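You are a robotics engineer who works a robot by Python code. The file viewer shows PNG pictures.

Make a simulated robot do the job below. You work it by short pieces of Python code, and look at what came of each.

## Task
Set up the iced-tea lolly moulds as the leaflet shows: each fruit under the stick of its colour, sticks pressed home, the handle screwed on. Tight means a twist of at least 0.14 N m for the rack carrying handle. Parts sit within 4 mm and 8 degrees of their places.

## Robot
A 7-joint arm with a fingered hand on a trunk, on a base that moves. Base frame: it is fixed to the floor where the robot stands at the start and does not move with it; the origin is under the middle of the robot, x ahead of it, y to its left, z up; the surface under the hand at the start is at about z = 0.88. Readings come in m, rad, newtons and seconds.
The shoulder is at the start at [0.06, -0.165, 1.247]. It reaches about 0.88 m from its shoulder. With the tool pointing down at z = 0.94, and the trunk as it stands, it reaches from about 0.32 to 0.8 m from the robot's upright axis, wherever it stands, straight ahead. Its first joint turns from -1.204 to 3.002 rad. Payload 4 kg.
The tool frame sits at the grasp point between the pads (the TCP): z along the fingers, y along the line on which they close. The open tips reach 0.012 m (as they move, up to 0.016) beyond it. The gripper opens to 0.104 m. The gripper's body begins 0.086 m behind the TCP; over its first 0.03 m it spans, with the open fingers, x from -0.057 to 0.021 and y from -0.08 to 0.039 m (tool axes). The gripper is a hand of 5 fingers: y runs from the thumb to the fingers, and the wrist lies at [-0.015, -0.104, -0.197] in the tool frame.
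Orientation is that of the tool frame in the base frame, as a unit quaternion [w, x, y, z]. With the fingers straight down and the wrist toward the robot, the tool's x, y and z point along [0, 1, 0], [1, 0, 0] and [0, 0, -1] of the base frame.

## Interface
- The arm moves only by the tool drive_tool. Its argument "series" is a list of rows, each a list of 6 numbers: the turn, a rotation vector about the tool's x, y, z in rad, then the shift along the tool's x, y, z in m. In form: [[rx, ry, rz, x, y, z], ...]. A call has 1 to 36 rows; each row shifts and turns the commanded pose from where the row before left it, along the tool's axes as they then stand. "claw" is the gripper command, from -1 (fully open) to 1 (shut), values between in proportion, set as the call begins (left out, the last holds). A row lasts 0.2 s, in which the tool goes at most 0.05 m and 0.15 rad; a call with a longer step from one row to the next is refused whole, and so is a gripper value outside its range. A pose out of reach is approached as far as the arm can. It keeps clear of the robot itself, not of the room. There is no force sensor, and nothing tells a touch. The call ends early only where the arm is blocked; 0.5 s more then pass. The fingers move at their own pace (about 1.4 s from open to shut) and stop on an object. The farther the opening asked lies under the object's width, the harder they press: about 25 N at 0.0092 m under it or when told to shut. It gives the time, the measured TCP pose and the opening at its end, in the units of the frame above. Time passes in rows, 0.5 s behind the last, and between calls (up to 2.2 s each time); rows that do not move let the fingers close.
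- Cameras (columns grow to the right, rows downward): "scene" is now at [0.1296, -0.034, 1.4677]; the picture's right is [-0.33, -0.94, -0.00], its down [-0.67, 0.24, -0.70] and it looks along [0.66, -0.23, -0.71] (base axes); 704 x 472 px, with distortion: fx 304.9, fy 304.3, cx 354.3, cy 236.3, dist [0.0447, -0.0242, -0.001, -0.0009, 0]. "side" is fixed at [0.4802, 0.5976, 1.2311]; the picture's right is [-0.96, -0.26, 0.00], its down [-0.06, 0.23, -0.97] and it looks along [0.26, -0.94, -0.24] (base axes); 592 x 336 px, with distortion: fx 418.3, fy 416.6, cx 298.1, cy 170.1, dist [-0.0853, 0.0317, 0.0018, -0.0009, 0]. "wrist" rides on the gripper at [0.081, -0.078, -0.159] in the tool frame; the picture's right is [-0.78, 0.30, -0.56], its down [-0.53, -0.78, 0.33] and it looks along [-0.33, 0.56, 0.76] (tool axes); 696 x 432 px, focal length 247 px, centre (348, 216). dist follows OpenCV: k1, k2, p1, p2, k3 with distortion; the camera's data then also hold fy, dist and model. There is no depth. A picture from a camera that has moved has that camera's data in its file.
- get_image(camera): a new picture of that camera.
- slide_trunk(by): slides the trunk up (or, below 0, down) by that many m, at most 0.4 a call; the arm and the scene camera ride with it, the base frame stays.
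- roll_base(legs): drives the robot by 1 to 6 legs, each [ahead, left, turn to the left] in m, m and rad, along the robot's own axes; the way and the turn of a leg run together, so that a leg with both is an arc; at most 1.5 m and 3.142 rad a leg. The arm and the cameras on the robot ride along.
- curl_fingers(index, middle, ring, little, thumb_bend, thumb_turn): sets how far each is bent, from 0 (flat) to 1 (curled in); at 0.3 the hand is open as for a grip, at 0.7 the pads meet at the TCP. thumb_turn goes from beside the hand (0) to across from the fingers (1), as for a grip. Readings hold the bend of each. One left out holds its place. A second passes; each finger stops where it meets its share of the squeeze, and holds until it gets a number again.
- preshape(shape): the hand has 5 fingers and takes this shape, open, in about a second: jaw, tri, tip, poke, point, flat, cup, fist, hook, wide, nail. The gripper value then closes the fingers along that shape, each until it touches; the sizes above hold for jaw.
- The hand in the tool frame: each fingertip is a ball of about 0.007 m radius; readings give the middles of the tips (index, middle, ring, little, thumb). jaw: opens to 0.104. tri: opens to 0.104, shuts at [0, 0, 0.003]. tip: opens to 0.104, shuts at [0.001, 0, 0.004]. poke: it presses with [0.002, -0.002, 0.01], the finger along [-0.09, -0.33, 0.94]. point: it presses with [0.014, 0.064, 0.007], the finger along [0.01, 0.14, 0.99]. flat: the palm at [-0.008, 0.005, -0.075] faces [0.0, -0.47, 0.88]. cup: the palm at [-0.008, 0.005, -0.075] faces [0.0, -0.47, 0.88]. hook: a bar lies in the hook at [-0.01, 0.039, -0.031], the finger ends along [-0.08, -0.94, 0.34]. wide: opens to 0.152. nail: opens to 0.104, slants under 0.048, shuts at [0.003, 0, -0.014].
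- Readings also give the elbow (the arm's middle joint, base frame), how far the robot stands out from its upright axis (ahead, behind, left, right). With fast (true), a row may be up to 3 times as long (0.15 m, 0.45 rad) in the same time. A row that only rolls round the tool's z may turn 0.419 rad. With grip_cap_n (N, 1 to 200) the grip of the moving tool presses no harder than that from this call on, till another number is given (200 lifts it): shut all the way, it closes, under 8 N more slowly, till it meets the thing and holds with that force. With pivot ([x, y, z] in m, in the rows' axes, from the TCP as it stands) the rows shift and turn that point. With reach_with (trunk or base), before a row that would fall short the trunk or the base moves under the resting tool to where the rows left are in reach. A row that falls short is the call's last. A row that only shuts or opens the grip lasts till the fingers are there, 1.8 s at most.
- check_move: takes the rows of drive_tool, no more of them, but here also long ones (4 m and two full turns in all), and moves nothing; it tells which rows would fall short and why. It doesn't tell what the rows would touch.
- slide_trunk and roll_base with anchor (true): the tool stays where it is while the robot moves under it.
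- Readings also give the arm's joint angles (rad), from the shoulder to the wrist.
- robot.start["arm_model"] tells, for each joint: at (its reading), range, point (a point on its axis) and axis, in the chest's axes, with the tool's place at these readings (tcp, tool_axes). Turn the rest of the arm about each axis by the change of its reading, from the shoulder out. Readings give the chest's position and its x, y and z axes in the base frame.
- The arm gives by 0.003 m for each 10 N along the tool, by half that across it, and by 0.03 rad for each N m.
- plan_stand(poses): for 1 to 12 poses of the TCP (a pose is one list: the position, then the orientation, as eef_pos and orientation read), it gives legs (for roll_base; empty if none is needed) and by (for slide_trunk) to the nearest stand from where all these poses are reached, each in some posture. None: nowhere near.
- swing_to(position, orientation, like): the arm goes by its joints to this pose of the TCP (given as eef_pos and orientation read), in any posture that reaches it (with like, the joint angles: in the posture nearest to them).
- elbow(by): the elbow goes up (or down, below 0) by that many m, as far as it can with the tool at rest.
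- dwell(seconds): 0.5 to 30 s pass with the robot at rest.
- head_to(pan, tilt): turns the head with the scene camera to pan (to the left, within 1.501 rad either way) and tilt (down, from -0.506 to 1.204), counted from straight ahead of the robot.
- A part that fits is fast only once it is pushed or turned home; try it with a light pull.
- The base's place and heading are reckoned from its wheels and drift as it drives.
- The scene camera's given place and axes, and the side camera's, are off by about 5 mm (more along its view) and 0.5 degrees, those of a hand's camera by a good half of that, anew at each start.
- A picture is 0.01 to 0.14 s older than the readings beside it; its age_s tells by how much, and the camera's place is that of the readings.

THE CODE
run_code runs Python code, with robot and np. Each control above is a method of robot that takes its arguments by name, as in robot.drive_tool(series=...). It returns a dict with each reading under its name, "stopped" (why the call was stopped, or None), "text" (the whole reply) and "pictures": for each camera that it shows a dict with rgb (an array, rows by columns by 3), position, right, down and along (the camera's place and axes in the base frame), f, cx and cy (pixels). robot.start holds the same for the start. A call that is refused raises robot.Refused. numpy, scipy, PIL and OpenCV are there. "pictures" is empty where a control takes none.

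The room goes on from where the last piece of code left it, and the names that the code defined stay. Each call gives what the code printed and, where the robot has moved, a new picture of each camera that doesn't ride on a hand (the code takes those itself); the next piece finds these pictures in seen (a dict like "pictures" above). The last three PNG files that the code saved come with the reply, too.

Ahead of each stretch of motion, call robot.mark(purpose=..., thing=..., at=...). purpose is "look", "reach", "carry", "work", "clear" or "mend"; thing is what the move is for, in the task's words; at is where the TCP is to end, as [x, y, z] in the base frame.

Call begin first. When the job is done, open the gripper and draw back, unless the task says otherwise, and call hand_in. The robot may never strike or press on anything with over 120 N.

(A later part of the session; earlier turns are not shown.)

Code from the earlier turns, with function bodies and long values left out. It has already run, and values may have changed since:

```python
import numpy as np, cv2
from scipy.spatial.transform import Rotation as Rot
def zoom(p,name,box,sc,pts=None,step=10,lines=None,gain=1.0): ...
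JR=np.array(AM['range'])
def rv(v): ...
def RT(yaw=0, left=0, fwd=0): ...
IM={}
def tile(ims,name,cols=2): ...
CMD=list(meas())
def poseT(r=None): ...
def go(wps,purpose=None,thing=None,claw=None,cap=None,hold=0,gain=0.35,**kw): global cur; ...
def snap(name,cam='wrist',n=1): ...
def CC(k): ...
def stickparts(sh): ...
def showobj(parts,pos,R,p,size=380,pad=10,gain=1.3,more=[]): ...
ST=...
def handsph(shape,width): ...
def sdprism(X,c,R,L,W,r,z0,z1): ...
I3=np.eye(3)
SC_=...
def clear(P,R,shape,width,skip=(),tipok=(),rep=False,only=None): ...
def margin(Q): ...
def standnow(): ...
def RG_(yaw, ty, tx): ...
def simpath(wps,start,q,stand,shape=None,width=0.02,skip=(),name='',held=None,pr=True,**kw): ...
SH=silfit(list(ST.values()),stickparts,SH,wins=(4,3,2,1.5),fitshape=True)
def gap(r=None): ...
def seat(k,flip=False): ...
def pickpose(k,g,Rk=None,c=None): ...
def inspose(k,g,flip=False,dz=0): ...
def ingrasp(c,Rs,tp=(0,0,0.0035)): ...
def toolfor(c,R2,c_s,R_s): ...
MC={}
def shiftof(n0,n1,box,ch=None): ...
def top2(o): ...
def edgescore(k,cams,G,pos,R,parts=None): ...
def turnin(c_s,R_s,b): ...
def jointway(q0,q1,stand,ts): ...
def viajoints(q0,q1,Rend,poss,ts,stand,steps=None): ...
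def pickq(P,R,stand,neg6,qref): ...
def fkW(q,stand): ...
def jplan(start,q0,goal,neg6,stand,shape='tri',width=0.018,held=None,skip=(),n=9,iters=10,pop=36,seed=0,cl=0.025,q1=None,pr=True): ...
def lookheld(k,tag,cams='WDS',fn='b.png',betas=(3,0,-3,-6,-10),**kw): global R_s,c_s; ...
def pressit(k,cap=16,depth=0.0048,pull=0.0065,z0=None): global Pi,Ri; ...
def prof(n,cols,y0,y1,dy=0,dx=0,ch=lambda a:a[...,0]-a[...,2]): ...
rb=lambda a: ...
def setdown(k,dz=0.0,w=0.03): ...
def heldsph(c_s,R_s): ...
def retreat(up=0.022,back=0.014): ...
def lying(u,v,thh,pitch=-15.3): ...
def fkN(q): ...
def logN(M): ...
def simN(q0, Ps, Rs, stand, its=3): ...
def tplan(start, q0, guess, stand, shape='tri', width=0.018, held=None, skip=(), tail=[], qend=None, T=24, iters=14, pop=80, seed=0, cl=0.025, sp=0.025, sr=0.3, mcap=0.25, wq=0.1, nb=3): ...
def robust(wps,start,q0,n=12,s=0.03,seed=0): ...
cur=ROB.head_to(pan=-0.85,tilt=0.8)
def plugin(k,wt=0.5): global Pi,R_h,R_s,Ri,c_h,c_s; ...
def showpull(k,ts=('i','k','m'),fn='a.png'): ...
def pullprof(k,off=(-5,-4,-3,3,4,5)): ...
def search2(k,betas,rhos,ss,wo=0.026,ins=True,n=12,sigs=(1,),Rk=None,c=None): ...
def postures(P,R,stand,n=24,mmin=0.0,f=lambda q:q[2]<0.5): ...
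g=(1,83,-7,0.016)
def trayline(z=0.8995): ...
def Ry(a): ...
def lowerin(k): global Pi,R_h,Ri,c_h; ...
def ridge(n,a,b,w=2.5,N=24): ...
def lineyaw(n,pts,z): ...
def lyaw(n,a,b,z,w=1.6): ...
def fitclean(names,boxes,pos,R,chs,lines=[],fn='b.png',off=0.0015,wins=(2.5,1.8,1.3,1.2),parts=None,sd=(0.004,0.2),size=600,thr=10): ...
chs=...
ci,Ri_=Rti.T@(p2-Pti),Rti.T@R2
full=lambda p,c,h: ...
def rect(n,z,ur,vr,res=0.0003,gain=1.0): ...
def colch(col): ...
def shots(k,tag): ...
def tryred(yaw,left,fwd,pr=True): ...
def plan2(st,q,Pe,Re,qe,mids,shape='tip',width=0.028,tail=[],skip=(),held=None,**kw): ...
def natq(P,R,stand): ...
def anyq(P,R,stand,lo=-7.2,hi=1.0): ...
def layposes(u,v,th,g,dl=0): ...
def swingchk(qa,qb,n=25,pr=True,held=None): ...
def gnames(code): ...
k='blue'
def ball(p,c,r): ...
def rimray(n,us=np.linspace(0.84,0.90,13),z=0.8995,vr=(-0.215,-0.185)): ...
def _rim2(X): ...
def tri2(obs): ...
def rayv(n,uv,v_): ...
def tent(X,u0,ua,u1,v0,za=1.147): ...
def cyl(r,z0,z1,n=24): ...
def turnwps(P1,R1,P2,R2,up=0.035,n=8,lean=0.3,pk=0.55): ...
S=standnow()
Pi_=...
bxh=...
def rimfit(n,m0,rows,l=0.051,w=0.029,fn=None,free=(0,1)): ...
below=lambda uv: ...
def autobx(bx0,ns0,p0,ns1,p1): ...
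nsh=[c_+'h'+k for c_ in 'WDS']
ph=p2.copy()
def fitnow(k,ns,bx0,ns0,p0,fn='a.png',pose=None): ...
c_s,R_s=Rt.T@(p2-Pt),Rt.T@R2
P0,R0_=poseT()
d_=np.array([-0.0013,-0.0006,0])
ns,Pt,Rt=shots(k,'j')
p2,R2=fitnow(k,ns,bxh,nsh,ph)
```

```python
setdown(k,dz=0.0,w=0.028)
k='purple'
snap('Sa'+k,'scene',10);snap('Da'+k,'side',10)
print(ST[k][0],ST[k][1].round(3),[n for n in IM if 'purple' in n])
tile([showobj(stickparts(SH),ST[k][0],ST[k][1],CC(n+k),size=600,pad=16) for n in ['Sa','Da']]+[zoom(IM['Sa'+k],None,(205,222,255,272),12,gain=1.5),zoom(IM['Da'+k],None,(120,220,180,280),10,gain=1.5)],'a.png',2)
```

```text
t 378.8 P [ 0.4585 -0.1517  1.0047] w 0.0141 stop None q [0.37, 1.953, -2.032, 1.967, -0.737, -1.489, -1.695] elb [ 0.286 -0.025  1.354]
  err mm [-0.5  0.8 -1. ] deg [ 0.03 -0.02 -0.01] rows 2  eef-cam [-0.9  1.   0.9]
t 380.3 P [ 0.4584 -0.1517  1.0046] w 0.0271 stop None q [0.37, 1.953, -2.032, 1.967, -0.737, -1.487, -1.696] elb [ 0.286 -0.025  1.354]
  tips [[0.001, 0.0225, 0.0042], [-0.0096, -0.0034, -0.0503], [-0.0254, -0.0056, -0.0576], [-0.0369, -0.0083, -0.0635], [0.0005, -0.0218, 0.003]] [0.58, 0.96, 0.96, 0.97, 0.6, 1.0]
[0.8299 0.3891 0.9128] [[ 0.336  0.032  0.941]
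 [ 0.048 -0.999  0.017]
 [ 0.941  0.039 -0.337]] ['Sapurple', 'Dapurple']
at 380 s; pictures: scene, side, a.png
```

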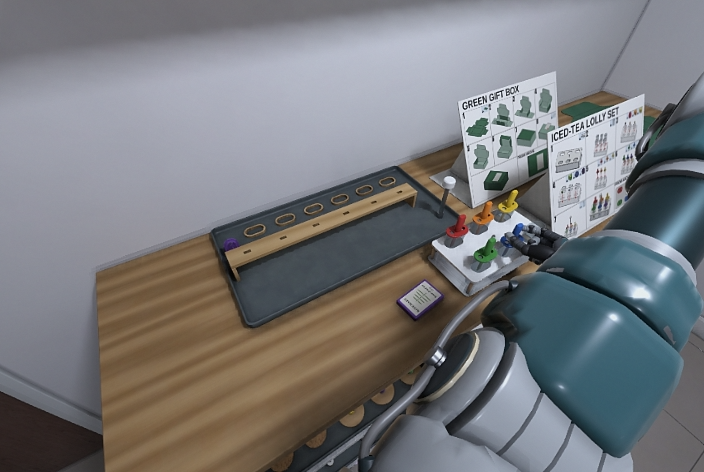

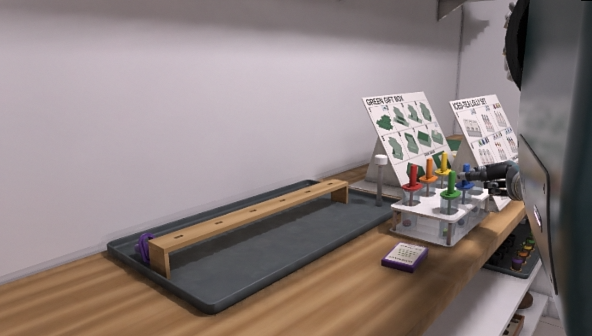

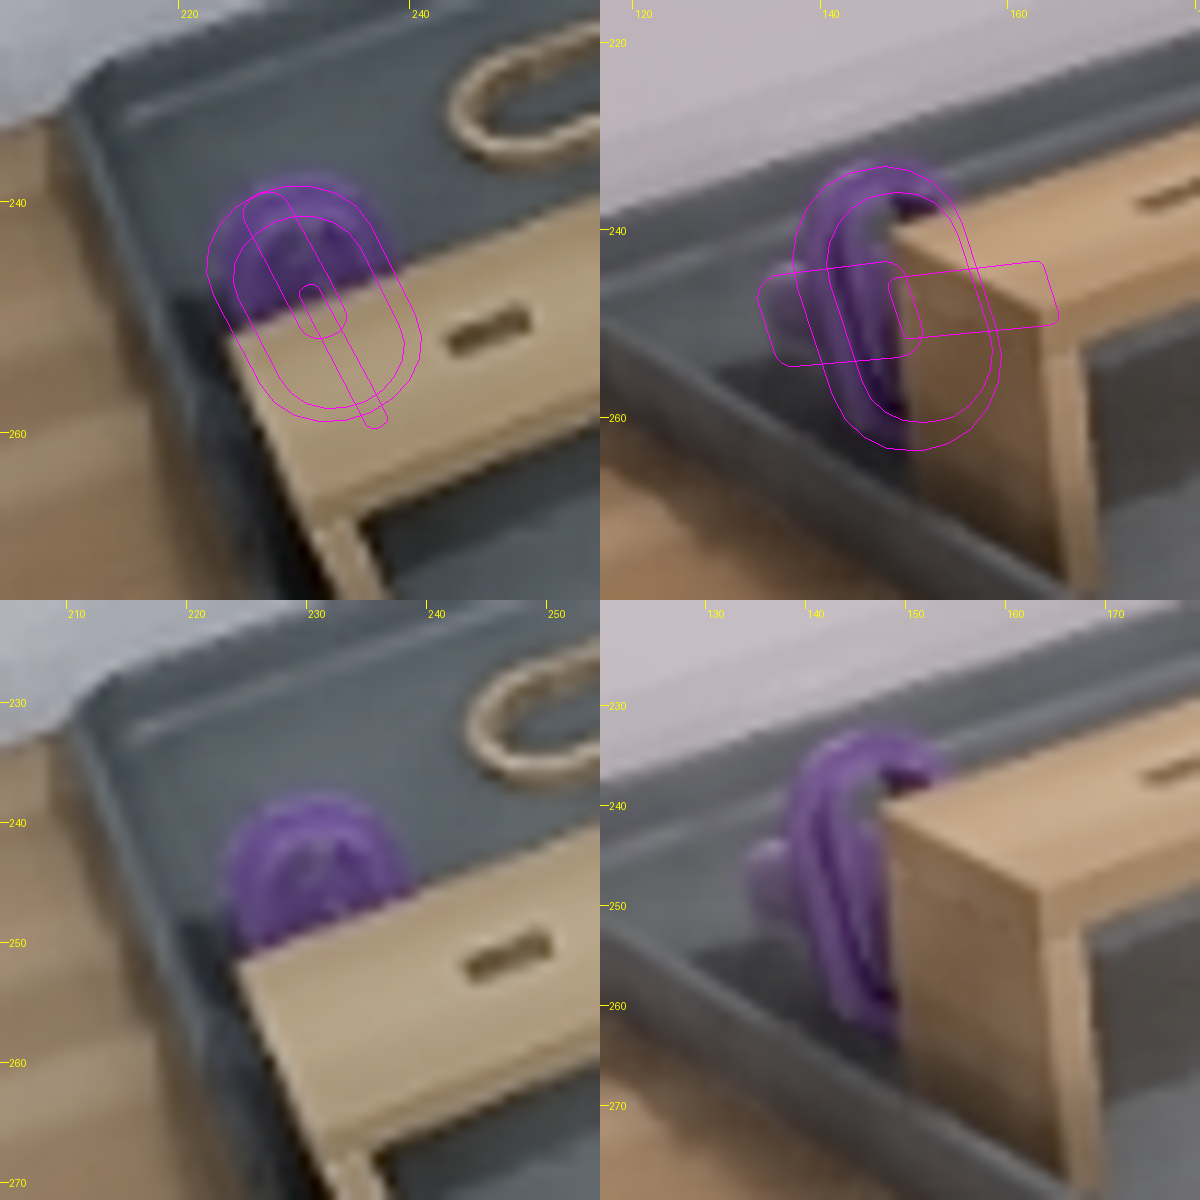

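```python
cp,Rp_=ST[k][0].copy(),ST[k][1].copy();hs2=handsph('tip',0.02);res=[]
def owncl(P,R,c,Rk,hs):
    X=(hs[0][:,:3]@R.T+P-c)@Rk
    return (np.minimum(sdprism(X,np.zeros(3),I3,.055,.033,.0165,0,.0045),sdprism(X,np.zeros(3),I3,.0447,.0258,.0128,-0.0041,0.0))-hs[0][:,3]).min()
for s_ in (0.03,0.036,0.041):
  for yaw in (-95,-88,-80,-72,-64):
    for ty in (-20,-12,-6,0,6):
      for tx in (-20,-10,0,10,20):
        R=RG_(yaw,ty,tx);P=cp+Rp_@[0.001,0,s_]-R@[0,0,0.0035];o=clear(P,R,hs2,0,skip=['s_purple','counter'],tipok=('floor',));own=owncl(P,R,cp,Rp_,hs2)
        m=min(min(o.values()),own+0.005)
        if m<0.004: continue
        mm,d,q=anyq(P,R,S,-7.2,0)
        mis=np.degrees(np.arccos(abs(Rp_[:,1]@R[:,1])))
        if mm>0.25: res.append((min(m,0.015)-mis*0.0003,s_,(yaw,ty,tx),'own %.1f'%(own*1e3),top2(o),'mis %.0f d %.3f m %.2f'%(mis,d,mm),q.round(1)))
for r in sorted(res,key=lambda t:-t[0])[:12]: print(round(r[0],4),*r[1:])
print('flange pinch')
res=[];hs3=handsph('tip',0.02)
for left in (-30,-15,0,15):
    for fwd in (-20,-10):
        R=RT(1,left,fwd);P=cp+Rp_@[0.018,0,0.001]-R@[0,0,0.0035];mm,d,q=anyq(P,R,S,-7.2,0);print(left,fwd,clear(P,R,hs3,0,skip=['s_purple','counter'],rep=True),'%.2f'%mm,q.round(1))
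```

```text
-0.001 0.03 (-80, 6, 20) own 1.1 rim 6.2 wall 7.6 mis 24 d 0.606 m 0.63 [ 1.5  0.5 -1.9  0.9 -1.7  1.3 -0.9]
-0.0017 0.03 (-72, 6, 20) own 3.0 rim 6.5 floor 12.1 mis 27 d 0.602 m 0.67 [ 1.5  0.6 -1.8  1.  -1.8  1.3 -1. ]
-0.0033 0.036 (-72, 6, 20) own 3.4 rim 4.9 wall 6.9 mis 27 d 0.608 m 0.68 [ 1.5  0.6 -1.8  0.9 -1.8  1.3 -1.1]
-0.0037 0.03 (-64, 6, 10) own 0.8 rim 4.4 bench 16.3 mis 27 d 0.592 m 0.66 [ 1.5  0.5 -1.9  1.  -1.9  1.3 -1. ]
-0.0037 0.03 (-64, 0, 10) own 2.8 rim 4.4 floor 16.4 mis 27 d 0.611 m 0.61 [ 1.5  0.5 -1.9  0.9 -1.9  1.4 -1.2]
-0.0042 0.036 (-64, 6, 20) own 5.0 rim 5.6 floor 10.1 mis 33 d 0.605 m 0.73 [ 1.5  0.6 -1.8  1.  -1.8  1.3 -1.2]
-0.0045 0.03 (-64, 6, 20) own 0.3 rim 7.1 floor 12.1 mis 33 d 0.599 m 0.72 [ 1.5  0.6 -1.8  1.  -1.8  1.3 -1.2]
-0.0054 0.041 (-64, 6, 20) own 6.6 rim 4.4 wall 8.3 mis 33 d 0.609 m 0.73 [ 1.5  0.6 -1.8  0.9 -1.8  1.3 -1.2]
flange pinch
-30 -20 {'bench': np.float64(12.3), 'legs': np.float64(18.5), 'rim': np.float64(24.8), 'floor': np.float64(30.7), 'rings': np.float64(38.6)} 0.28 [ 1.1  0.8 -1.   1.1 -1.6  1.  -2.7]
-30 -10 {'bench': np.float64(7.4), 'legs': np.float64(16.3), 'rim': np.float64(27.7), 'floor': np.float64(33.3), 'rings': np.float64(43.2)} 0.50 [ 1.2  1.  -1.3  1.3 -1.6  0.7 -2.5]
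-15 -20 {'bench': np.float64(12.4), 'legs': np.float64(17.0), 'rim': np.float64(25.1), 'floor': np.float64(29.9), 'rings': np.float64(48.5)} 0.48 [ 1.4  0.8 -1.6  1.1 -1.6  1.  -2.5]
-15 -10 {'bench': np.float64(7.9), 'legs': np.float64(13.5), 'rim': np.float64(27.7), 'floor': np.float64(32.7), 'rings': np.float64(53.7)} 0.74 [ 1.4  0.9 -1.7  1.3 -1.8  0.8 -2.3]
0 -20 {'bench': np.float64(12.3), 'legs': np.float64(14.6), 'rim': np.float64(25.8), 'floor': np.float64(29.4), 'rings': np.float64(51.8)} 0.63 [ 1.5  0.7 -1.8  1.1 -1.7  1.1 -2.4]
0 -10 {'bench': np.float64(7.9), 'legs': np.float64(10.4), 'rim': np.float64(28.0), 'floor': np.float64(32.3), 'rings': np.float64(52.8)} 0.82 [ 1.4  0.8 -1.7  1.3 -2.   1.1 -2.2]
15 -20 {'bench': np.float64(12.1), 'legs': np.float64(12.8), 'rim': np.float64(27.0), 'floor': np.float64(29.3), 'rings': np.float64(50.4)} 0.68 [ 1.5  0.6 -1.8  1.  -1.9  1.3 -2.3]
15 -10 {'bench': np.float64(7.4), 'legs': np.float64(8.1), 'rim': np.float64(28.5), 'floor': np.float64(32.2), 'rings': np.float64(52.0)} 0.75 [ 1.5  0.7 -1.8  1.3 -2.1  1.2 -2.2]
at 380 s; pictures: none, as the robot has not moved
```

```python
import inspect
import dis,io
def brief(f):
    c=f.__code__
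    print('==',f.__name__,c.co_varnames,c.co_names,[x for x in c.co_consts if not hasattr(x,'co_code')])
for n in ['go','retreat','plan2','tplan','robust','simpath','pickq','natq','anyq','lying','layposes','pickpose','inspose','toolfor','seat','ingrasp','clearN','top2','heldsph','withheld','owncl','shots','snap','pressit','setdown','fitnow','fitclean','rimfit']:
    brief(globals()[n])
import sys;print(sys.version)
print(CMD, poseT(cur))
```

```text
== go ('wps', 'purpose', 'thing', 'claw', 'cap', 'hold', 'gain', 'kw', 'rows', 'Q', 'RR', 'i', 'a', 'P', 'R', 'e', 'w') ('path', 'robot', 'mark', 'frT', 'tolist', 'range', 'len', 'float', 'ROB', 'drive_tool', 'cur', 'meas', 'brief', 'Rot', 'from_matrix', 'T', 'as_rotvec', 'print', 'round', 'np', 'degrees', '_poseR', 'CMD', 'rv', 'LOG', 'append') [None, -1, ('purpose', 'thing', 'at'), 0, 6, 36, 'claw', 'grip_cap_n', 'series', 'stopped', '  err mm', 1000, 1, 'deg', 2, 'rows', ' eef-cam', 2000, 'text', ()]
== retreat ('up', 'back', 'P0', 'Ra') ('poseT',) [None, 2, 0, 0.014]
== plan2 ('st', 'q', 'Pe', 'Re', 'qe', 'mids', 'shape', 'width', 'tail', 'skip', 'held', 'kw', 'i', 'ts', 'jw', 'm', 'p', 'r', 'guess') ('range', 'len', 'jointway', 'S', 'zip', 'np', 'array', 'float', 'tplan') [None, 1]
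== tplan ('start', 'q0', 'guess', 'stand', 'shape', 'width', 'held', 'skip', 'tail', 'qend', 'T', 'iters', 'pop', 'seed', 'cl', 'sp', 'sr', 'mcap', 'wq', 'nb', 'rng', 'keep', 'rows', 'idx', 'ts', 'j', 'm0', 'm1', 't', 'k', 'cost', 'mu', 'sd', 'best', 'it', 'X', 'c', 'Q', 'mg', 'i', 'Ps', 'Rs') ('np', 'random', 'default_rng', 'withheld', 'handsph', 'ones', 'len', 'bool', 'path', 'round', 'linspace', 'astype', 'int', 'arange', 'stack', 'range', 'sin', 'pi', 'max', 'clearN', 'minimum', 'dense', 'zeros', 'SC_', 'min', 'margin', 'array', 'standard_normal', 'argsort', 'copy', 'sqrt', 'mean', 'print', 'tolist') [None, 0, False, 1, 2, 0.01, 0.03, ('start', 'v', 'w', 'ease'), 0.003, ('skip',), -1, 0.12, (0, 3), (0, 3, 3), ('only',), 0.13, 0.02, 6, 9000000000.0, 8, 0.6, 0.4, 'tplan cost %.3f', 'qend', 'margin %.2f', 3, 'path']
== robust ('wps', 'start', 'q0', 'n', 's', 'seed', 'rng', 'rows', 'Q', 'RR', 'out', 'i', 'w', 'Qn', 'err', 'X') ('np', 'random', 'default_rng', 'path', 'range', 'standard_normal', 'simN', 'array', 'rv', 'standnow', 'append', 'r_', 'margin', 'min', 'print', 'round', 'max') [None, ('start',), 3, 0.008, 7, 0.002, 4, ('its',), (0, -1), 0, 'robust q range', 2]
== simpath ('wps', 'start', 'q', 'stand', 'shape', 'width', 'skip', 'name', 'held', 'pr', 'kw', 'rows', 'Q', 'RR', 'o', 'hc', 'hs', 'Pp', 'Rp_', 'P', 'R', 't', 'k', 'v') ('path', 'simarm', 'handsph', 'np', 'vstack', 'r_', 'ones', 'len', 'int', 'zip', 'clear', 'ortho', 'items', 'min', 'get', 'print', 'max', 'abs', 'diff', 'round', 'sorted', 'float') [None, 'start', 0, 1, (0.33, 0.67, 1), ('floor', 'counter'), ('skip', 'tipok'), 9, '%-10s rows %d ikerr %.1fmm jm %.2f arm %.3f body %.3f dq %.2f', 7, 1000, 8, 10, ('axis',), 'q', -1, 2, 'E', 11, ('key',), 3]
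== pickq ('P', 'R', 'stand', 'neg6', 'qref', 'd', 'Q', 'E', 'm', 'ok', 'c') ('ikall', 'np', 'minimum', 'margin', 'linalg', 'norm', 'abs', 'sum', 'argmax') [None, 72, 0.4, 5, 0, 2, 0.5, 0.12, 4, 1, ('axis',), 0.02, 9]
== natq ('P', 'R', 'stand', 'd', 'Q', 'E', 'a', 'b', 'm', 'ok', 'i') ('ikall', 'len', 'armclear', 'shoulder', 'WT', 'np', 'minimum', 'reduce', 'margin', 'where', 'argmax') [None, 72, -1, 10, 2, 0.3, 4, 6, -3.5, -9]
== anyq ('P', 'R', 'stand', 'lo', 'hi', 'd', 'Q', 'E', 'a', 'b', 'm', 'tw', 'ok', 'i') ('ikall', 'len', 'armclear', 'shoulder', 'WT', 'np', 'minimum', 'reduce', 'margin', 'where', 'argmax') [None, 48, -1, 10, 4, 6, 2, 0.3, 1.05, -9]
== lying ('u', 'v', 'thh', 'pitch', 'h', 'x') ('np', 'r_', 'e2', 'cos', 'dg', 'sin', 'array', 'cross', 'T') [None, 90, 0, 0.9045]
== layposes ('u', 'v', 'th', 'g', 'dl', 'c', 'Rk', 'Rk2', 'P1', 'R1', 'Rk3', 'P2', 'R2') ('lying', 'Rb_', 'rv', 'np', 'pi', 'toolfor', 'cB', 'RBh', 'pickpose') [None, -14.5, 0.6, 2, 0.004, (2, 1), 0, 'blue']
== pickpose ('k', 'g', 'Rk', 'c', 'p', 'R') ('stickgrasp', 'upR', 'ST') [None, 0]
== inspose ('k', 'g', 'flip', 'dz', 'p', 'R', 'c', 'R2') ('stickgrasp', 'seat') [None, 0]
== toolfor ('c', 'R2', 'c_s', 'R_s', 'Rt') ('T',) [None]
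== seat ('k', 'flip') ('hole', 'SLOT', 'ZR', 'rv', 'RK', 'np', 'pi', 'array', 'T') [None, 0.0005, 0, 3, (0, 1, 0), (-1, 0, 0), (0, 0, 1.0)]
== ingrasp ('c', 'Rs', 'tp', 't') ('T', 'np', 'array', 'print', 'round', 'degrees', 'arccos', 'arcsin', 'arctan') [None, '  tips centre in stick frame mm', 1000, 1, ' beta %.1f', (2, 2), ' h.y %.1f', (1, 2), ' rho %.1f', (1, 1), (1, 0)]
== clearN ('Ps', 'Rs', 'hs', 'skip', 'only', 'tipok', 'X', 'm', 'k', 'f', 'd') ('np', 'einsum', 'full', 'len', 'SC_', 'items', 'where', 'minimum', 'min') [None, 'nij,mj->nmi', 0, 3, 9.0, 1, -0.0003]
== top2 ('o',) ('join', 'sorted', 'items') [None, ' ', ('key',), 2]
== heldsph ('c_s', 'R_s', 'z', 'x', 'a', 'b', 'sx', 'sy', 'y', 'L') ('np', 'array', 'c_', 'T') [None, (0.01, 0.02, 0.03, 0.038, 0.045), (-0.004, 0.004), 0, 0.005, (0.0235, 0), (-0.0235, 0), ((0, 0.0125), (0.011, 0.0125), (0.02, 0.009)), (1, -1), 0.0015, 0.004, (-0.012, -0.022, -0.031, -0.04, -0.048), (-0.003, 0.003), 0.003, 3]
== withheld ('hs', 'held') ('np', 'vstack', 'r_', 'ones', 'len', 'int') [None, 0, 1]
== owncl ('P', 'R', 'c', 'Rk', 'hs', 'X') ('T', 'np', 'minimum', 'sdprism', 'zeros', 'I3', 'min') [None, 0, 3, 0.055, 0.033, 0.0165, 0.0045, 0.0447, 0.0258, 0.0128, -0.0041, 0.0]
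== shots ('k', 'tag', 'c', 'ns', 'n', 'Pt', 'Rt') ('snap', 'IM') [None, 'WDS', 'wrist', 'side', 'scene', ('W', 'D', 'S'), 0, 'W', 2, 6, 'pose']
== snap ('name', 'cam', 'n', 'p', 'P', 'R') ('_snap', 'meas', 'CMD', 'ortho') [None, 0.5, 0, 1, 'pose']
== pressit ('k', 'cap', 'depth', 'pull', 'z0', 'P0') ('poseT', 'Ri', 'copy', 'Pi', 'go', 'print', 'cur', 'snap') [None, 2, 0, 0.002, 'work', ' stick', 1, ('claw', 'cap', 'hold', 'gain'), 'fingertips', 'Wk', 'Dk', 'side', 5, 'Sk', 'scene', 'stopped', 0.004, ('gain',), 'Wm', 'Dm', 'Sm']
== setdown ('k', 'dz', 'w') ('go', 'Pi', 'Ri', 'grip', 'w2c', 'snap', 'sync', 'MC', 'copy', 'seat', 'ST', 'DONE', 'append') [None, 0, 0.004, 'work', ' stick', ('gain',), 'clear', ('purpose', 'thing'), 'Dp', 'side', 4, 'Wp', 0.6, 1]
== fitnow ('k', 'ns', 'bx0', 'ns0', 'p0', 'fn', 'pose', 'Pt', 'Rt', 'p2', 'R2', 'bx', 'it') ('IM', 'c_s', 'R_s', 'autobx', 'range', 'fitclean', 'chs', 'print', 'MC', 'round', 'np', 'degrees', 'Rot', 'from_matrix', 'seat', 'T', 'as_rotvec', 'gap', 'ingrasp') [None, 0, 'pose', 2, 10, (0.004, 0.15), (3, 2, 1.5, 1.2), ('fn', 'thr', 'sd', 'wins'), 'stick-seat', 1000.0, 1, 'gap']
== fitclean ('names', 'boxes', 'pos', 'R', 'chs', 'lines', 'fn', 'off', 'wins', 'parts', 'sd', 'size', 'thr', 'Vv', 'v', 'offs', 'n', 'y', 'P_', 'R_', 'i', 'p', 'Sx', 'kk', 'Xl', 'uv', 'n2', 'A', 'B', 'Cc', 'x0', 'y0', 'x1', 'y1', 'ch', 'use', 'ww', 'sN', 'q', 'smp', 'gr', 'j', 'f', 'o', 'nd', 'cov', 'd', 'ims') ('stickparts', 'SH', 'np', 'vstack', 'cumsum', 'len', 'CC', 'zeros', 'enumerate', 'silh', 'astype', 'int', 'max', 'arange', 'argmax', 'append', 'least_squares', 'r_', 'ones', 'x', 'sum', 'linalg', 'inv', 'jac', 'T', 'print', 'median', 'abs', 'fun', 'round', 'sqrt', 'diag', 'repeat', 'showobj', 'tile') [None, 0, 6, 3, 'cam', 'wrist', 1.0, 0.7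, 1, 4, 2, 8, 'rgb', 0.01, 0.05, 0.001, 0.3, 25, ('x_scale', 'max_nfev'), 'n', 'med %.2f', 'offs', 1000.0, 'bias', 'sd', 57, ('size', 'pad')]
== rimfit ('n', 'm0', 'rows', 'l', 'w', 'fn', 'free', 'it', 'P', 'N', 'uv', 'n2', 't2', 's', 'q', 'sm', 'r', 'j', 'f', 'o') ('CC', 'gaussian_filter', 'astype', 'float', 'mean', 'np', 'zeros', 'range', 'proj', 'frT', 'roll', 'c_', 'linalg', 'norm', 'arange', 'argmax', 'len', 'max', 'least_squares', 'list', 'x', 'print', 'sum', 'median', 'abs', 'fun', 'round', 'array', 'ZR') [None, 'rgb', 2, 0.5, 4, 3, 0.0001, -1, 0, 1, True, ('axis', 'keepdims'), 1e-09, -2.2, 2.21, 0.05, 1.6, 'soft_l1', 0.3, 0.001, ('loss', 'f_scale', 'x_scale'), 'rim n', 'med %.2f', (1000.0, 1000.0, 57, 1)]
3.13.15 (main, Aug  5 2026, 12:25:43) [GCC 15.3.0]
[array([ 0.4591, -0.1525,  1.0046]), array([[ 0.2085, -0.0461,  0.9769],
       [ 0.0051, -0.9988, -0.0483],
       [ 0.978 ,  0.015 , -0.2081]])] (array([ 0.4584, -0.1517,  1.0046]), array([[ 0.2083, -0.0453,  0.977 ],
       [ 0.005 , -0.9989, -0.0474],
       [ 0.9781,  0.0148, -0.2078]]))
at 380 s; pictures: none, as the robot has not moved
```

```python
for n in ['tplan','plan2','retreat']:
    b=io.StringIO(); dis.dis(globals()[n],file=b,depth=0); s=b.getvalue().splitlines()
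    print(n,len(s)); print('\n'.join(l[20:].strip()[:70] for l in s[-26:] if l.strip()))
print(retreat(0.02,0.025))
print(list(SC_.keys()))
snap('S0','scene',2); snap('D0','side',2)
from PIL import Image
Image.fromarray(IM['S0']['rgb']).resize((1408,944),Image.LANCZOS).save('a.png')
Image.fromarray(IM['D0']['rgb']).resize((1184,672),Image.LANCZOS).save('b.png')
```

```text
tplan 609
TOP
2
E_FAST              28 (t)
ISE                  0
2
TOP
2
E_FAST              29 (k)
ISE                  0
2
TOP
2
E_FAST              39 (i)
ISE                  0

]
]
[2]
[2]
[2]
[2]
plan2 106
_FAST_LOAD_FAST    132 (tail, qe)
D_TUPLE             10
D_MAP                0
_FAST               11 (kw)
_MERGE               1
_FUNCTION_EX         1
RN_VALUE
2
TOP
2
E_FAST              12 (i)
ISE                  0
2
TOP
4
E_FAST              17 (r)
E_FAST              16 (p)
E_FAST              15 (m)
ISE                  0


]
retreat 26
0
LOBAL              1 (poseT + NULL)
0
_SEQUENCE          2
FAST_STORE_FAST   35 (P0, Ra)
AST_LOAD_FAST     35 (P0, Ra)
ONST               0 (None)
ONST               0 (None)
SLICE              2
ONST               1 (2)
TUPLE              2
_SUBSCR
AST                1 (back)
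_OP                5 (*)
_OP               10 (-)
ONST               2 (0)
ONST               2 (0)
AST                0 (up)
LIST               3
_OP                0 (+)
AST                3 (Ra)
ONST               3 (0.014)
TUPLE              3
LIST               1
_VALUE
[(array([ 0.4346, -0.1513,  1.0298]), array([[ 0.2085, -0.0461,  0.9769],
       [ 0.0051, -0.9988, -0.0483],
       [ 0.978 ,  0.015 , -0.2081]]), 0.014)]
['counter', 'wall', 'floor', 'rim', 'bench', 'legs', 'rings', 'rack', 'cups', 'handle', 'leaflet', 'gleaf', 'packet', 'shelf', 's_yellow', 's_red', 's_orange', 's_green', 's_purple', 's_blue', 'rim2']
at 380 s; pictures: a.png, b.png
```

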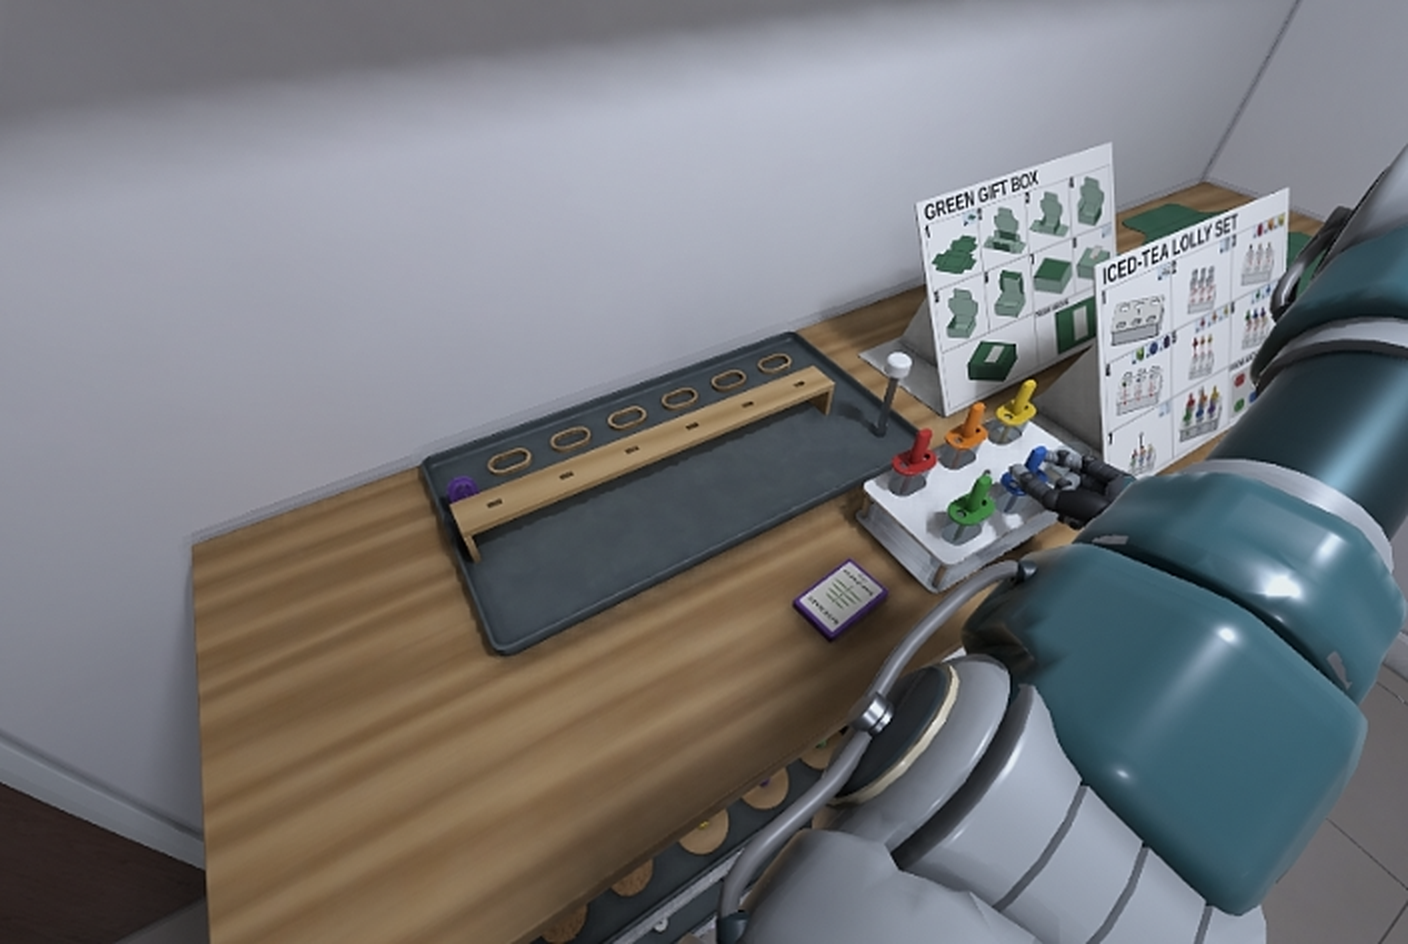

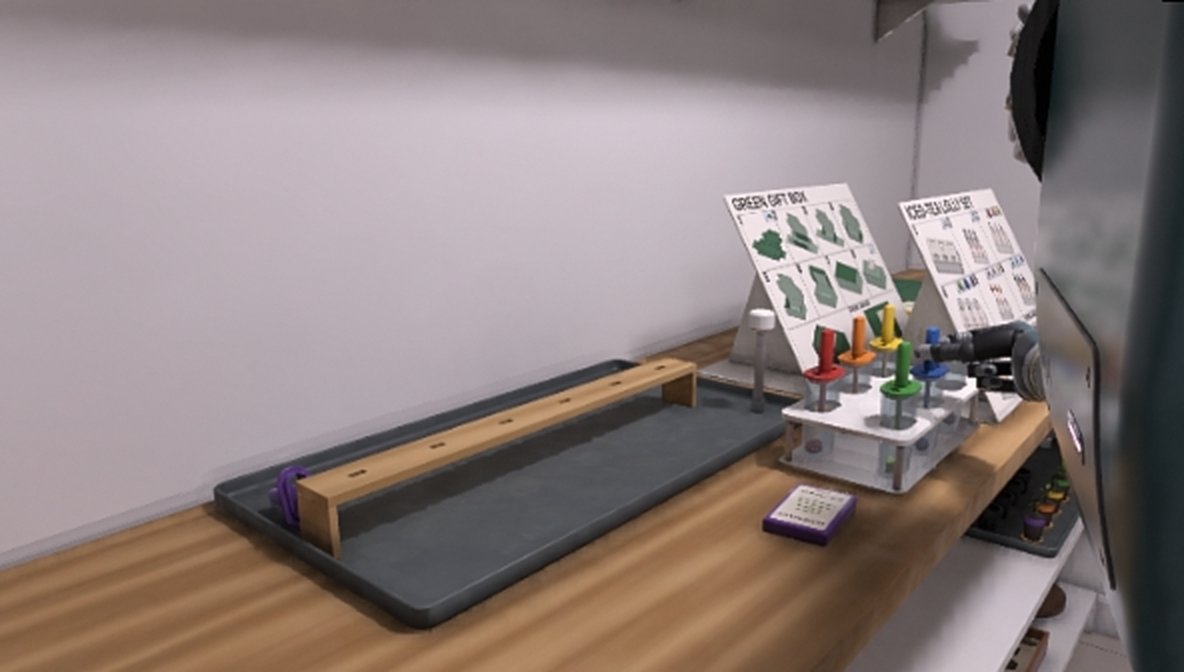

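```python
S=standnow(); k='purple'
print(S, cp, Rp_.round(3))
for pt in stickparts() if callable(stickparts) else stickparts:
    try: print(pt.min(0).round(4),pt.max(0).round(4),pt.shape)
    except Exception as e: print(type(pt),e)
g=(1,80,0,0.029)
Pi_,Ri_=inspose('purple',g)[:2]
print(Pi_,Ri_.round(2))
qn=np.array(cur['joint_angles']) if 'joint_angles' in cur else None
print([x for x in cur.keys()])
print(pickq(Pi_,Ri_,S,True,np.array([0.37,1.95,-2.03,1.97,-0.74,-1.49,-1.70])))
print(clear(Pi_,Ri_,'tip',0.028,skip=('s_purple',),rep=True))
print(MC)
```

```text
[0.1311 0.4313 0.3011 1.2525] [0.8299 0.3891 0.9128] [[ 0.336  0.032  0.941]
 [ 0.048 -0.999  0.017]
 [ 0.941  0.039 -0.337]]
Traceback (most recent call last):
  File "code275", line 3, in <module>
    for pt in stickparts() if callable(stickparts) else stickparts:
              ~~~~~~~~~~^^
TypeError: stickparts() missing 1 required positional argument: 'sh'
at 380 s; pictures: none, as the robot has not moved
```

```python
print(SH)
for pt in stickparts(SH):
    try: print(pt.min(0).round(4),pt.max(0).round(4),pt.shape)
    except Exception as e: print(type(pt),e)
g=(1,80,0,0.029)
Pi_,Ri_=inspose('purple',g)[:2]
print(Pi_,Ri_.round(2))
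print([x for x in cur.keys()])
print(pickq(Pi_,Ri_,S,True,np.array([0.37,1.95,-2.03,1.97,-0.74,-1.49,-1.70])))
print(clear(Pi_,Ri_,'tip',0.028,skip=('s_purple',),rep=True))
print(MC)
```

```text
[0.0187 0.0097 0.0499 0.0553 0.0338 0.0054 0.0447 0.0258 0.0041 0.0121 0.0041 0.0509 0.0044]
[-0.0093 -0.0048  0.0054] [0.0093 0.0048 0.0499] (72, 3)
[-0.0276 -0.0169  0.0005] [0.0276 0.0169 0.0049] (48, 3)
[-0.0224 -0.0129 -0.0041] [0.0224 0.0129 0.    ] (48, 3)
[-0.0061 -0.0021 -0.0509] [0.0061 0.0021 0.    ] (24, 3)
[ 0.4595 -0.2382  1.0058] [[ 0.17 -0.    0.98]
 [-0.   -1.   -0.  ]
 [ 0.98  0.   -0.17]]
['stopped', 'text', 'time_s', 'eef_pos', 'orientation', 'width', 'shape', 'bend', 'fingertips', 'joint angles', 'elbow', "joints allow a turn about the tool's z of", 'trunk travel left (down, up)', 'robot x, y, heading', 'stands out', 'chest position', 'chest axes', 'head pan, tilt', 'pictures', 'raw']
[ 0.3632  1.8676 -2.112   1.6058 -0.7969 -1.3673 -1.3891]
{'cups': np.float64(21.0), 'rack': np.float64(31.3), 's_blue': np.float64(32.9), 'leaflet': np.float64(42.6), 's_yellow': np.float64(63.7)}
{'red': array([ 0.5482, -0.0691,  0.9762]), 'orange': array([ 0.5466, -0.1537,  0.9762]), 'yellow': array([ 0.5455, -0.2382,  0.9762]), 'green': array([ 0.4642, -0.0691,  0.9762]), 'blue': array([ 0.4622, -0.1531,  0.9762])}
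at 380 s; pictures: none, as the robot has not moved
```

```python
hsT=handsph('tip',0.02)
def cl1(P,R,shape='tip',w=0.02,skip=('s_purple',)):
    o=clear(P,R,shape,w,skip=skip,rep=True); return o
for left in (-40,-30,-20,-10,0,10,20,30):
    R=RT(1,left,-20); P=cp+Rp_@[0.018,0,0.001]-R@[0,0,0.0035]
    r=anyq(P,R,S)
    print(left, R[:,2].round(2), 'y.h %.2f'%(R[:,1]@Rp_[:,2]), r, top2(cl1(P,R)), 'own',round(1000*owncl(P,R,cp,Rp_,hsT),1))
```

```text
-40 [-0.35  0.6  -0.72] y.h 0.97 (np.float64(0.8886108822511125), np.float64(0.6003988316084942), array([ 1.1186,  0.8551, -1.2519,  0.9861,  1.9737, -0.8894,  0.2166])) bench 11700.0 legs 19000.0 own 5.1
-30 [-0.35  0.46 -0.81] y.h 0.98 (np.float64(1.0147994624402004), np.float64(0.5912897791013078), array([ 1.2403,  0.851 , -1.4124,  1.0497,  1.8085, -0.895 ,  0.3929])) bench 12300.0 legs 18500.0 own 5.3
-20 [-0.35  0.32 -0.88] y.h 0.99 (np.float64(1.0032532614420464), np.float64(0.5857222296149345), array([ 1.2627,  0.8111, -1.3866,  1.0867,  1.5524, -1.0039,  0.5511])) bench 12400.0 legs 17700.0 own 5.5
-10 [-0.34  0.16 -0.93] y.h 1.00 (np.float64(0.9387262791145365), np.float64(0.583968022222254), array([ 1.366 ,  0.7602, -1.5354,  1.0981,  1.4445, -1.0684,  0.6657])) bench 12400.0 legs 16100.0 own 5.6
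0 [-0.34 -0.01 -0.94] y.h 1.00 (np.float64(0.8605133860236898), np.float64(0.5861145880480603), array([ 1.4477,  0.6863, -1.6685,  1.0841,  1.3635, -1.1466,  0.7498])) bench 12300.0 legs 14600.0 own 5.6
10 [-0.34 -0.17 -0.93] y.h 1.00 (np.float64(0.7757312009701791), np.float64(0.592055058926614), array([ 1.5036,  0.5942, -1.785 ,  1.0445,  1.3053, -1.2314,  0.8045])) bench 12200.0 legs 13300.0 own 5.6
20 [-0.34 -0.33 -0.88] y.h 0.99 (np.float64(0.6778226038521153), np.float64(0.6015003249452431), array([ 1.5333,  0.4883, -1.8878,  0.9781,  1.2642, -1.3172,  0.8313])) bench 12000.0 legs 12400.0 own 5.5
30 [-0.33 -0.48 -0.81] y.h 0.98 (np.float64(0.5843240228001458), np.float64(0.6140098668853106), array([ 1.5369,  0.3721, -1.9813,  0.8818,  1.2342, -1.3996,  0.8307])) bench 11300.0 legs 11700.0 own 5.3
at 380 s; pictures: none, as the robot has not moved
```

```python
def held_of(P,R,c,Rk): return R.T@(c-P), R.T@Rk
def relpose(u,v,thh,phi,cs,Rs,gapz=0.001):
    c,Rk=lying(u,v,thh)[:2]
    h=Rk[:,2]
    # pitch so that flange end and handle end both touch
    a=0.0169+0.0107*abs(np.sin(np.radians(phi)))
    hh=0.0048+0.0045*abs(np.sin(np.radians(phi)))
    pit=-np.degrees(np.arctan2(a-hh,0.047))
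    c,Rk=lying(u,v,thh,pitch=pit)[:2]
    Rk=Rk@rv([0,0,np.radians(phi)])
    c=np.array([u,v,0.8866+a*np.cos(np.radians(pit))+0.001+gapz])
    P,R=toolfor(c,Rk,cs,Rs)
    return P,R,c,Rk
c0,Rk0=lying(0.67,0.25,0)[:2]; print(c0,Rk0.round(2))
for left in (-30,-15,15,30):
    R=RT(1,left,-20); P=cp+Rp_@[0.018,0,0.001]-R@[0,0,0.0035]
    cs,Rs=held_of(P,R,cp,Rp_)
    for thh in (0,30,60):
      for phi in (-25,25,155,205):
        P1,R1,c1,Rk1=relpose(0.665,0.25,thh,phi,cs,Rs)
        if R1[2,2]>-0.3: continue
        r=anyq(P1,R1,S)
        o=cl1(P1,R1)
        print(left,thh,phi,R1[:,2].round(2),'rot %.0f'%np.degrees(Rot.from_matrix(R.T@R1).magnitude()),np.round(r[:2],2),r[2].round(2) if r[2] is not None else None,{a:round(float(b)) for a,b in list(o.items())[:3]})
```

```text
[0.67   0.25   0.9045] [[ 0.    0.26  0.96]
 [ 1.   -0.    0.  ]
 [ 0.    0.96 -0.26]]
-30 0 25 [-0.29 -0.57 -0.77] rot 62 [0.51 0.43] [ 1.49  1.02 -1.87  1.86  0.97 -1.5   0.85] {'floor': 14, 'counter': 18, 'bench': 26}
-30 30 25 [ 0.03 -0.64 -0.77] rot 76 [0.47 0.38] [ 1.53  1.15 -1.95  2.05  0.81 -1.28  0.48] {'floor': 14, 'counter': 18, 'rim': 28}
-30 60 25 [ 0.34 -0.54 -0.77] rot 97 [0.37 0.35] [ 1.7   1.31 -2.17  2.15  0.78 -0.95 -0.01] {'floor': 14, 'counter': 18, 'rim': 28}
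-15 0 25 [-0.21 -0.75 -0.63] rot 62 [0.39 0.43] [ 1.64  0.82 -2.18  1.85  0.92 -1.6   1.01] {'floor': 15, 'counter': 19, 'bench': 28}
-15 30 25 [ 0.19 -0.76 -0.63] rot 76 [0.4  0.36] [ 1.56  1.04 -2.12  2.12  0.53 -1.45  0.67] {'floor': 15, 'counter': 19, 'rim': 27}
-15 60 25 [ 0.54 -0.56 -0.63] rot 97 [0.26 0.32] [ 1.49  1.33 -2.09  2.26  0.28 -1.04  0.22] {'floor': 15, 'counter': 19, 'rim': 22}
15 0 155 [-0.19  0.8  -0.57] rot 68 [0.41 0.48] [-0.27  0.97  0.28  1.65 -1.5   1.02 -2.59] {'floor': 12, 'counter': 16, 'bench': 27}
15 30 155 [-0.57  0.6  -0.57] rot 64 [0.39 0.56] [ 0.93  1.3  -1.35  1.24  2.47 -1.08 -0.21] {'bench': -10, 'floor': 12, 'counter': 16}
15 60 155 [-0.79  0.23 -0.57] rot 72 [0.51 0.62] [ 1.35  0.97 -1.94  0.83 -0.51  1.49  2.49] {'bench': -16, 'floor': 12, 'counter': 16}
30 0 155 [-0.28  0.63 -0.72] rot 68 [0.63 0.46] [-0.19  1.26  0.02  1.72 -1.57  0.95 -2.37] {'floor': 15, 'counter': 19, 'bench': 23}
30 30 155 [-0.56  0.41 -0.72] rot 64 [0.79 0.53] [ 0.97  1.33 -1.29  1.41  2.08 -1.04  0.06] {'bench': -11, 'floor': 15, 'counter': 19}
30 60 155 [-0.69  0.08 -0.72] rot 72 [0.64 0.58] [ 1.34  1.1  -1.72  1.14  2.22 -1.32 -0.45] {'bench': -13, 'floor': 15, 'counter': 19}
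at 380 s; pictures: none, as the robot has not moved
```

```python
qn=np.array(cur['joint angles']); print(qn)
qI=np.array([0.3632,1.8676,-2.112,1.6058,-0.7969,-1.3673,-1.3891])
for thh in (-20,0,20,40,60):
    c,Rk=lying(0.665,0.22,thh)[:2]
    P2,R2=pickpose('purple',g,Rk=Rk,c=c)
    print(thh,P2.round(3),R2[:,2].round(2),R2[:,0].round(2),{a:round(float(b)) for a,b in list(cl1(P2,R2,w=0.034).items())[:4]})
    for neg in (True,False):
        q_=pickq(P2,R2,S,neg,np.array([1.3,1.2,-1.8,1.8,0.9,-1.3,0.5]) if neg else np.array([1.0,1.2,-1.5,1.8,-1.5,1.0,-1.5]))
        print('   ',neg,q_.round(2),'m %.2f'%margin(q_))
```

```text
[ 0.37   1.953 -2.032  1.967 -0.737 -1.487 -1.696]
-20 [0.693 0.21  0.9  ] [-0.4   0.15 -0.9 ] [ 0.85 -0.31 -0.43] {'bench': 1, 'floor': 2, 'counter': 6, 'rim': 57}
Traceback (most recent call last):
  File "code279", line 9, in <module>
    print('   ',neg,q_.round(2),'m %.2f'%margin(q_))
                                         ~~~~~~^^^^
  File "code35", line 17, in margin
    def margin(Q): return np.minimum(Q-JR[:,0],JR[:,1]-Q).min(1)
                          ~~~~~~~~~~~~~~~~~~~~~~~~~~~~~~~~~~~^^^
numpy.exceptions.AxisError: axis 1 is out of bounds for array of dimension 1
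at 380 s; pictures: none, as the robot has not moved
```

```python
print(JR.T)
for (u_,v_) in ((0.655,0.22),(0.66,0.08)):
  for thh in (0,20,40,60,90):
    c,Rk=lying(u_,v_,thh)[:2]
    P2,R2=pickpose('purple',g,Rk=Rk,c=c)
    print((u_,v_),thh,P2.round(3),R2[:,2].round(2),{a:round(float(b)) for a,b in list(cl1(P2,R2,w=0.034).items())[:4]})
    for neg in (True,False):
        q_=pickq(P2,R2,S,neg,np.array([1.3,1.2,-1.8,1.8,0.9,-1.3,0.5]) if neg else np.array([1.0,1.2,-1.5,1.8,-1.5,1.0,-1.5]))
        print('   ',neg,q_.round(2),'m %.2f'%margin(q_[None])[0])
```

```text
[[-1.1519 -0.4014 -2.5656  0.0349 -2.8623 -2.0071 -3.002 ]
 [ 2.9671  2.5656  2.5656  2.5133  2.8623  2.0071  3.002 ]]
(0.655, 0.22) 0 [0.684 0.22  0.9  ] [-0.43  0.   -0.9 ] {'floor': 2, 'counter': 6, 'bench': 15, 'rim': 56}
    True [ 1.66  0.76 -2.29  1.31  1.62 -1.7   2.22] m 0.28
    False [ 1.66  0.76 -2.29  1.31 -1.52  1.7  -0.92] m 0.28
(0.655, 0.22) 20 [0.683 0.23  0.9  ] [-0.4  -0.15 -0.9 ] {'floor': 2, 'counter': 6, 'bench': 12, 'rim': 45}
    True [ 1.61  0.82 -2.16  1.5   1.34 -1.72  2.09] m 0.29
    False [ 1.61  0.82 -2.16  1.5  -1.81  1.72 -1.05] m 0.29
(0.655, 0.22) 40 [0.678 0.239 0.9  ] [-0.33 -0.27 -0.9 ] {'floor': 2, 'counter': 6, 'bench': 14, 'rim': 33}
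    True [ 1.63  0.87 -2.17  1.7   1.11 -1.67  1.95] m 0.34
    False [ 1.63  0.87 -2.17  1.7  -2.03  1.67 -1.19] m 0.34
(0.655, 0.22) 60 [0.67  0.246 0.9  ] [-0.21 -0.37 -0.9 ] {'floor': 2, 'counter': 6, 'rim': 18, 'bench': 24}
    True [ 1.55  0.98 -2.08  1.89  0.84 -1.64  1.76] m 0.37
    False [ 1.55  0.98 -2.08  1.89 -2.3   1.64 -1.38] m 0.37
(0.655, 0.22) 90 [0.655 0.249 0.9  ] [-0.   -0.43 -0.9 ] {'rim': 0, 'floor': 2, 'counter': 6, 'bench': 44}
    True [ 1.29  1.2  -1.83  2.12  0.45 -1.46  1.34] m 0.39
    False [ 1.63  1.13 -2.23  2.12 -2.63  1.39 -1.66] m 0.23
(0.66, 0.08) 0 [0.689 0.08  0.9  ] [-0.43  0.   -0.9 ] {'floor': 2, 'counter': 6, 'bench': 11, 'rim': 62}
    True [ 1.59  1.02 -2.17  1.23  1.38 -1.68  1.95] m 0.32
    False [ 1.59  1.02 -2.17  1.23 -1.76  1.68 -1.19] m 0.32
(0.66, 0.08) 20 [0.688 0.09  0.9  ] [-0.4  -0.15 -0.9 ] {'floor': 2, 'bench': 6, 'counter': 6, 'rim': 52}
    True [ 1.62  1.09 -2.17  1.46  1.16 -1.62  1.84] m 0.39
    False [ 1.62  1.09 -2.17  1.46 -1.98  1.62 -1.3 ] m 0.39
(0.66, 0.08) 40 [0.683 0.099 0.9  ] [-0.33 -0.27 -0.9 ] {'floor': 2, 'counter': 6, 'bench': 8, 'rim': 39}
    True [ 1.34  1.23 -1.79  1.68  0.83 -1.63  1.62] m 0.38
    False [ 1.34  1.23 -1.79  1.68 -2.31  1.63 -1.52] m 0.38
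(0.66, 0.08) 60 [0.675 0.106 0.9  ] [-0.21 -0.37 -0.9 ] {'floor': 2, 'counter': 6, 'bench': 17, 'rim': 24}
    True [ 1.3   1.35 -1.78  1.86  0.65 -1.47  1.44] m 0.53
    False [ 1.3   1.35 -1.78  1.86 -2.5   1.47 -1.7 ] m 0.37
(0.66, 0.08) 90 [0.66  0.109 0.9  ] [-0.   -0.43 -0.9 ] {'floor': 2, 'rim': 5, 'counter': 6, 'bench': 38}
    True [ 1.43  1.55 -1.99  2.04  0.42 -1.1   1.14] m 0.47
    False [ 1.43  1.55 -1.99  2.04 -2.72  1.1  -2.  ] m 0.14
at 380 s; pictures: none, as the robot has not moved
```

```python
import time
Rg=RT(1,-30,-20); Pg=cp+Rp_@[0.018,0,0.001]-Rg@[0,0,0.0035]
Ph=Pg-Rg[:,2]*0.02+[0,0,0.03]
rt=retreat(0.02,0.025)
st=poseT(cur); st=(CMD[0].copy(),CMD[1].copy())
o=simpath(rt,st,qn,S,shape='tip',width=0.028,skip=('s_blue',),name='retreat')
print(type(o), o if not isinstance(o,(tuple,list)) else [type(x) for x in o])
qe=pickq(Ph,Rg,S,True,np.array([1.24,0.85,-1.41,1.05,1.8,-0.9,0.39])); print(qe)
```

```text
retreat    rows 4 ikerr 0.0mm jm 0.49 arm 0.157 body 0.168 dq 0.02 q [ 0.35  2.01 -2.07  2.01 -0.78 -1.5  -1.64] E [ 0.28 -0.02  1.37] {'cups': 20.7, 's_green': 32.0, 'rack': 35.4}
<class 'tuple'> [<class 'tuple'>, <class 'numpy.ndarray'>, <class 'numpy.ndarray'>]
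[ 1.2752  0.8703 -1.3214  1.0597  1.7589 -1.0085  0.4176]
at 380 s; pictures: none, as the robot has not moved
```

```python
print(o[0][0].round(3), o[1].round(2), o[2].shape)
st1,q1=o[0],o[1]
t0=time.time()
res=plan2(st1,q1,Ph+[0,0,0.03],Rg,qe,[(0.43,-0.10,1.10),(0.56,0.08,1.12),(0.73,0.27,1.07)],shape='tip',width=0.024,tail=[(Ph,Rg)],skip=())
print(time.time()-t0, type(res), len(res))
for w in res: print(w if not isinstance(w,tuple) else (w[0].round(3), w[1][:,2].round(2), w[2:] ))
```

```text
[ 0.435 -0.151  1.03 ] [ 0.35  2.01 -2.07  2.01 -0.78 -1.5  -1.64] (4, 14)
tplan cost 1.703 qend [ 1.16  0.84 -1.1   1.06  1.62 -1.09  0.43] margin 0.26 path [[0.437, -0.174, 1.072], [0.445, -0.161, 1.09], [0.51, -0.077, 1.096], [0.588, 0.035, 1.09], [0.672, 0.16, 1.058], [0.748, 0.265, 1.025], [0.801, 0.333, 1.012], [0.845, 0.379, 1.009]]
7.865759611129761 <class 'list'> 12
(array([ 0.436, -0.172,  1.059]), array([ 0.92, -0.39, -0.02]), ())
(array([ 0.439, -0.174,  1.08 ]), array([ 0.72, -0.69,  0.07]), ())
(array([ 0.445, -0.161,  1.09 ]), array([ 0.48, -0.88,  0.02]), ())
(array([ 0.484, -0.11 ,  1.095]), array([ 0.25, -0.95, -0.2 ]), ())
(array([ 0.538, -0.04 ,  1.096]), array([ 0.12, -0.86, -0.49]), ())
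(array([0.588, 0.035, 1.09 ]), array([ 0.02, -0.69, -0.73]), ())
(array([0.645, 0.12 , 1.07 ]), array([-0.12, -0.46, -0.88]), ())
(array([0.699, 0.198, 1.046]), array([-0.25, -0.29, -0.92]), ())
(array([0.748, 0.265, 1.025]), array([-0.35, -0.12, -0.93]), ())
(array([0.785, 0.313, 1.015]), array([-0.45,  0.05, -0.89]), ())
(array([0.819, 0.353, 1.009]), array([-0.45,  0.27, -0.85]), ())
(array([0.845, 0.379, 1.009]), array([-0.35,  0.46, -0.81]), ())
at 380 s; pictures: none, as the robot has not moved
```

```python
from scipy.spatial.transform import Slerp
def geo(P0,R0_,P1,R1_,mids,ts,r=0.03):
    sl=Slerp([0,1],Rot.from_matrix([R0_,R1_]))
    return [(np.array(m,float),sl(t).as_matrix(),r) for m,t in zip(mids,ts)]+[(P1,R1_)]
print(np.degrees(Rot.from_matrix(st1[1].T@Rg).magnitude()))
for left in (-30,-15,0,15,30):
    R=RT(1,left,-20); P=cp+Rp_@[0.018,0,0.001]-R@[0,0,0.0035]; Ph_=P-R[:,2]*0.02+[0,0,0.03]
    w=geo(st1[0],st1[1],Ph_,R,[(0.44,-0.12,1.085),(0.58,0.08,1.11),(0.76,0.29,1.06)],(0.1,0.45,0.85))
    o2=simpath(w,st1,q1,S,shape='tip',width=0.024,name='geo %d'%left)
    Q_=o2[2][:,:7]; print('    q6',Q_[::3,5].round(1),'q7',Q_[::3,6].round(1))
```

```text
118.02576239058615
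geo -30    rows 24 ikerr 67.9mm jm 0.02 arm 0.077 body 0.108 dq 0.23 q [-1.13  2.55  0.15  1.07 -2.76 -0.66 -0.38] E [0.54 0.2  1.36] {'s_blue': 16.5, 's_purple': 30.9, 'bench': 39.0}
    q6 [-1.5 -1.4 -1.2 -1.  -0.8 -0.6 -0.4 -0.5] q7 [-1.6 -1.7 -1.8 -1.9 -1.9 -1.7 -1.3 -0.7]
geo -15    rows 25 ikerr 69.9mm jm 0.02 arm 0.050 body 0.105 dq 0.22 q [-1.13  2.53  0.55  1.11 -0.7   0.68 -2.77] E [0.54 0.2  1.36] {'s_blue': 16.5, 's_purple': 31.5, 'bench': 41.1}
    q6 [-1.5 -1.4 -1.2 -1.  -0.6 -0.3  0.   0.4  0.7] q7 [-1.7 -1.7 -1.9 -2.  -2.1 -2.2 -2.2 -2.4 -2.8]
geo 0      rows 25 ikerr 115.0mm jm 0.02 arm 0.045 body 0.105 dq 0.31 q [-1.13  2.55  0.58  1.1  -1.03  0.82 -2.5 ] E [0.54 0.2  1.36] {'s_blue': 16.5, 's_purple': 31.6, 'bench': 41.7}
    q6 [-1.5 -1.4 -1.2 -0.9 -0.5 -0.3 -0.   0.3  0.8] q7 [-1.7 -1.8 -2.  -2.1 -2.5 -2.8 -3.  -2.6 -2.5]
geo 15     rows 25 ikerr 292.9mm jm 0.02 arm 0.032 body 0.104 dq 0.53 q [-1.13  2.55  0.66  1.08 -1.31  1.02 -2.32] E [0.54 0.2  1.36] {'s_blue': 16.5, 's_purple': 31.2, 'bench': 40.9}
    q6 [-1.5 -1.3 -1.2 -0.9 -0.5 -0.3 -0.   0.3  1. ] q7 [-1.7 -1.8 -2.1 -2.3 -3.  -3.  -3.  -2.6 -2.3]
geo 30     rows 25 ikerr 422.6mm jm 0.02 arm 0.017 body 0.105 dq 0.64 q [-1.13  2.55  0.75  1.06 -1.54  1.26 -2.23] E [0.54 0.21 1.36] {'s_blue': 16.5, 's_purple': 30.3, 'bench': 38.6}
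    q6 [-1.5 -1.3 -1.2 -0.9 -0.6 -0.2  0.1  0.4  1.3] q7 [-1.7 -1.9 -2.2 -2.6 -3.  -3.  -2.9 -2.2 -2.2]
at 380 s; pictures: none, as the robot has not moved
```

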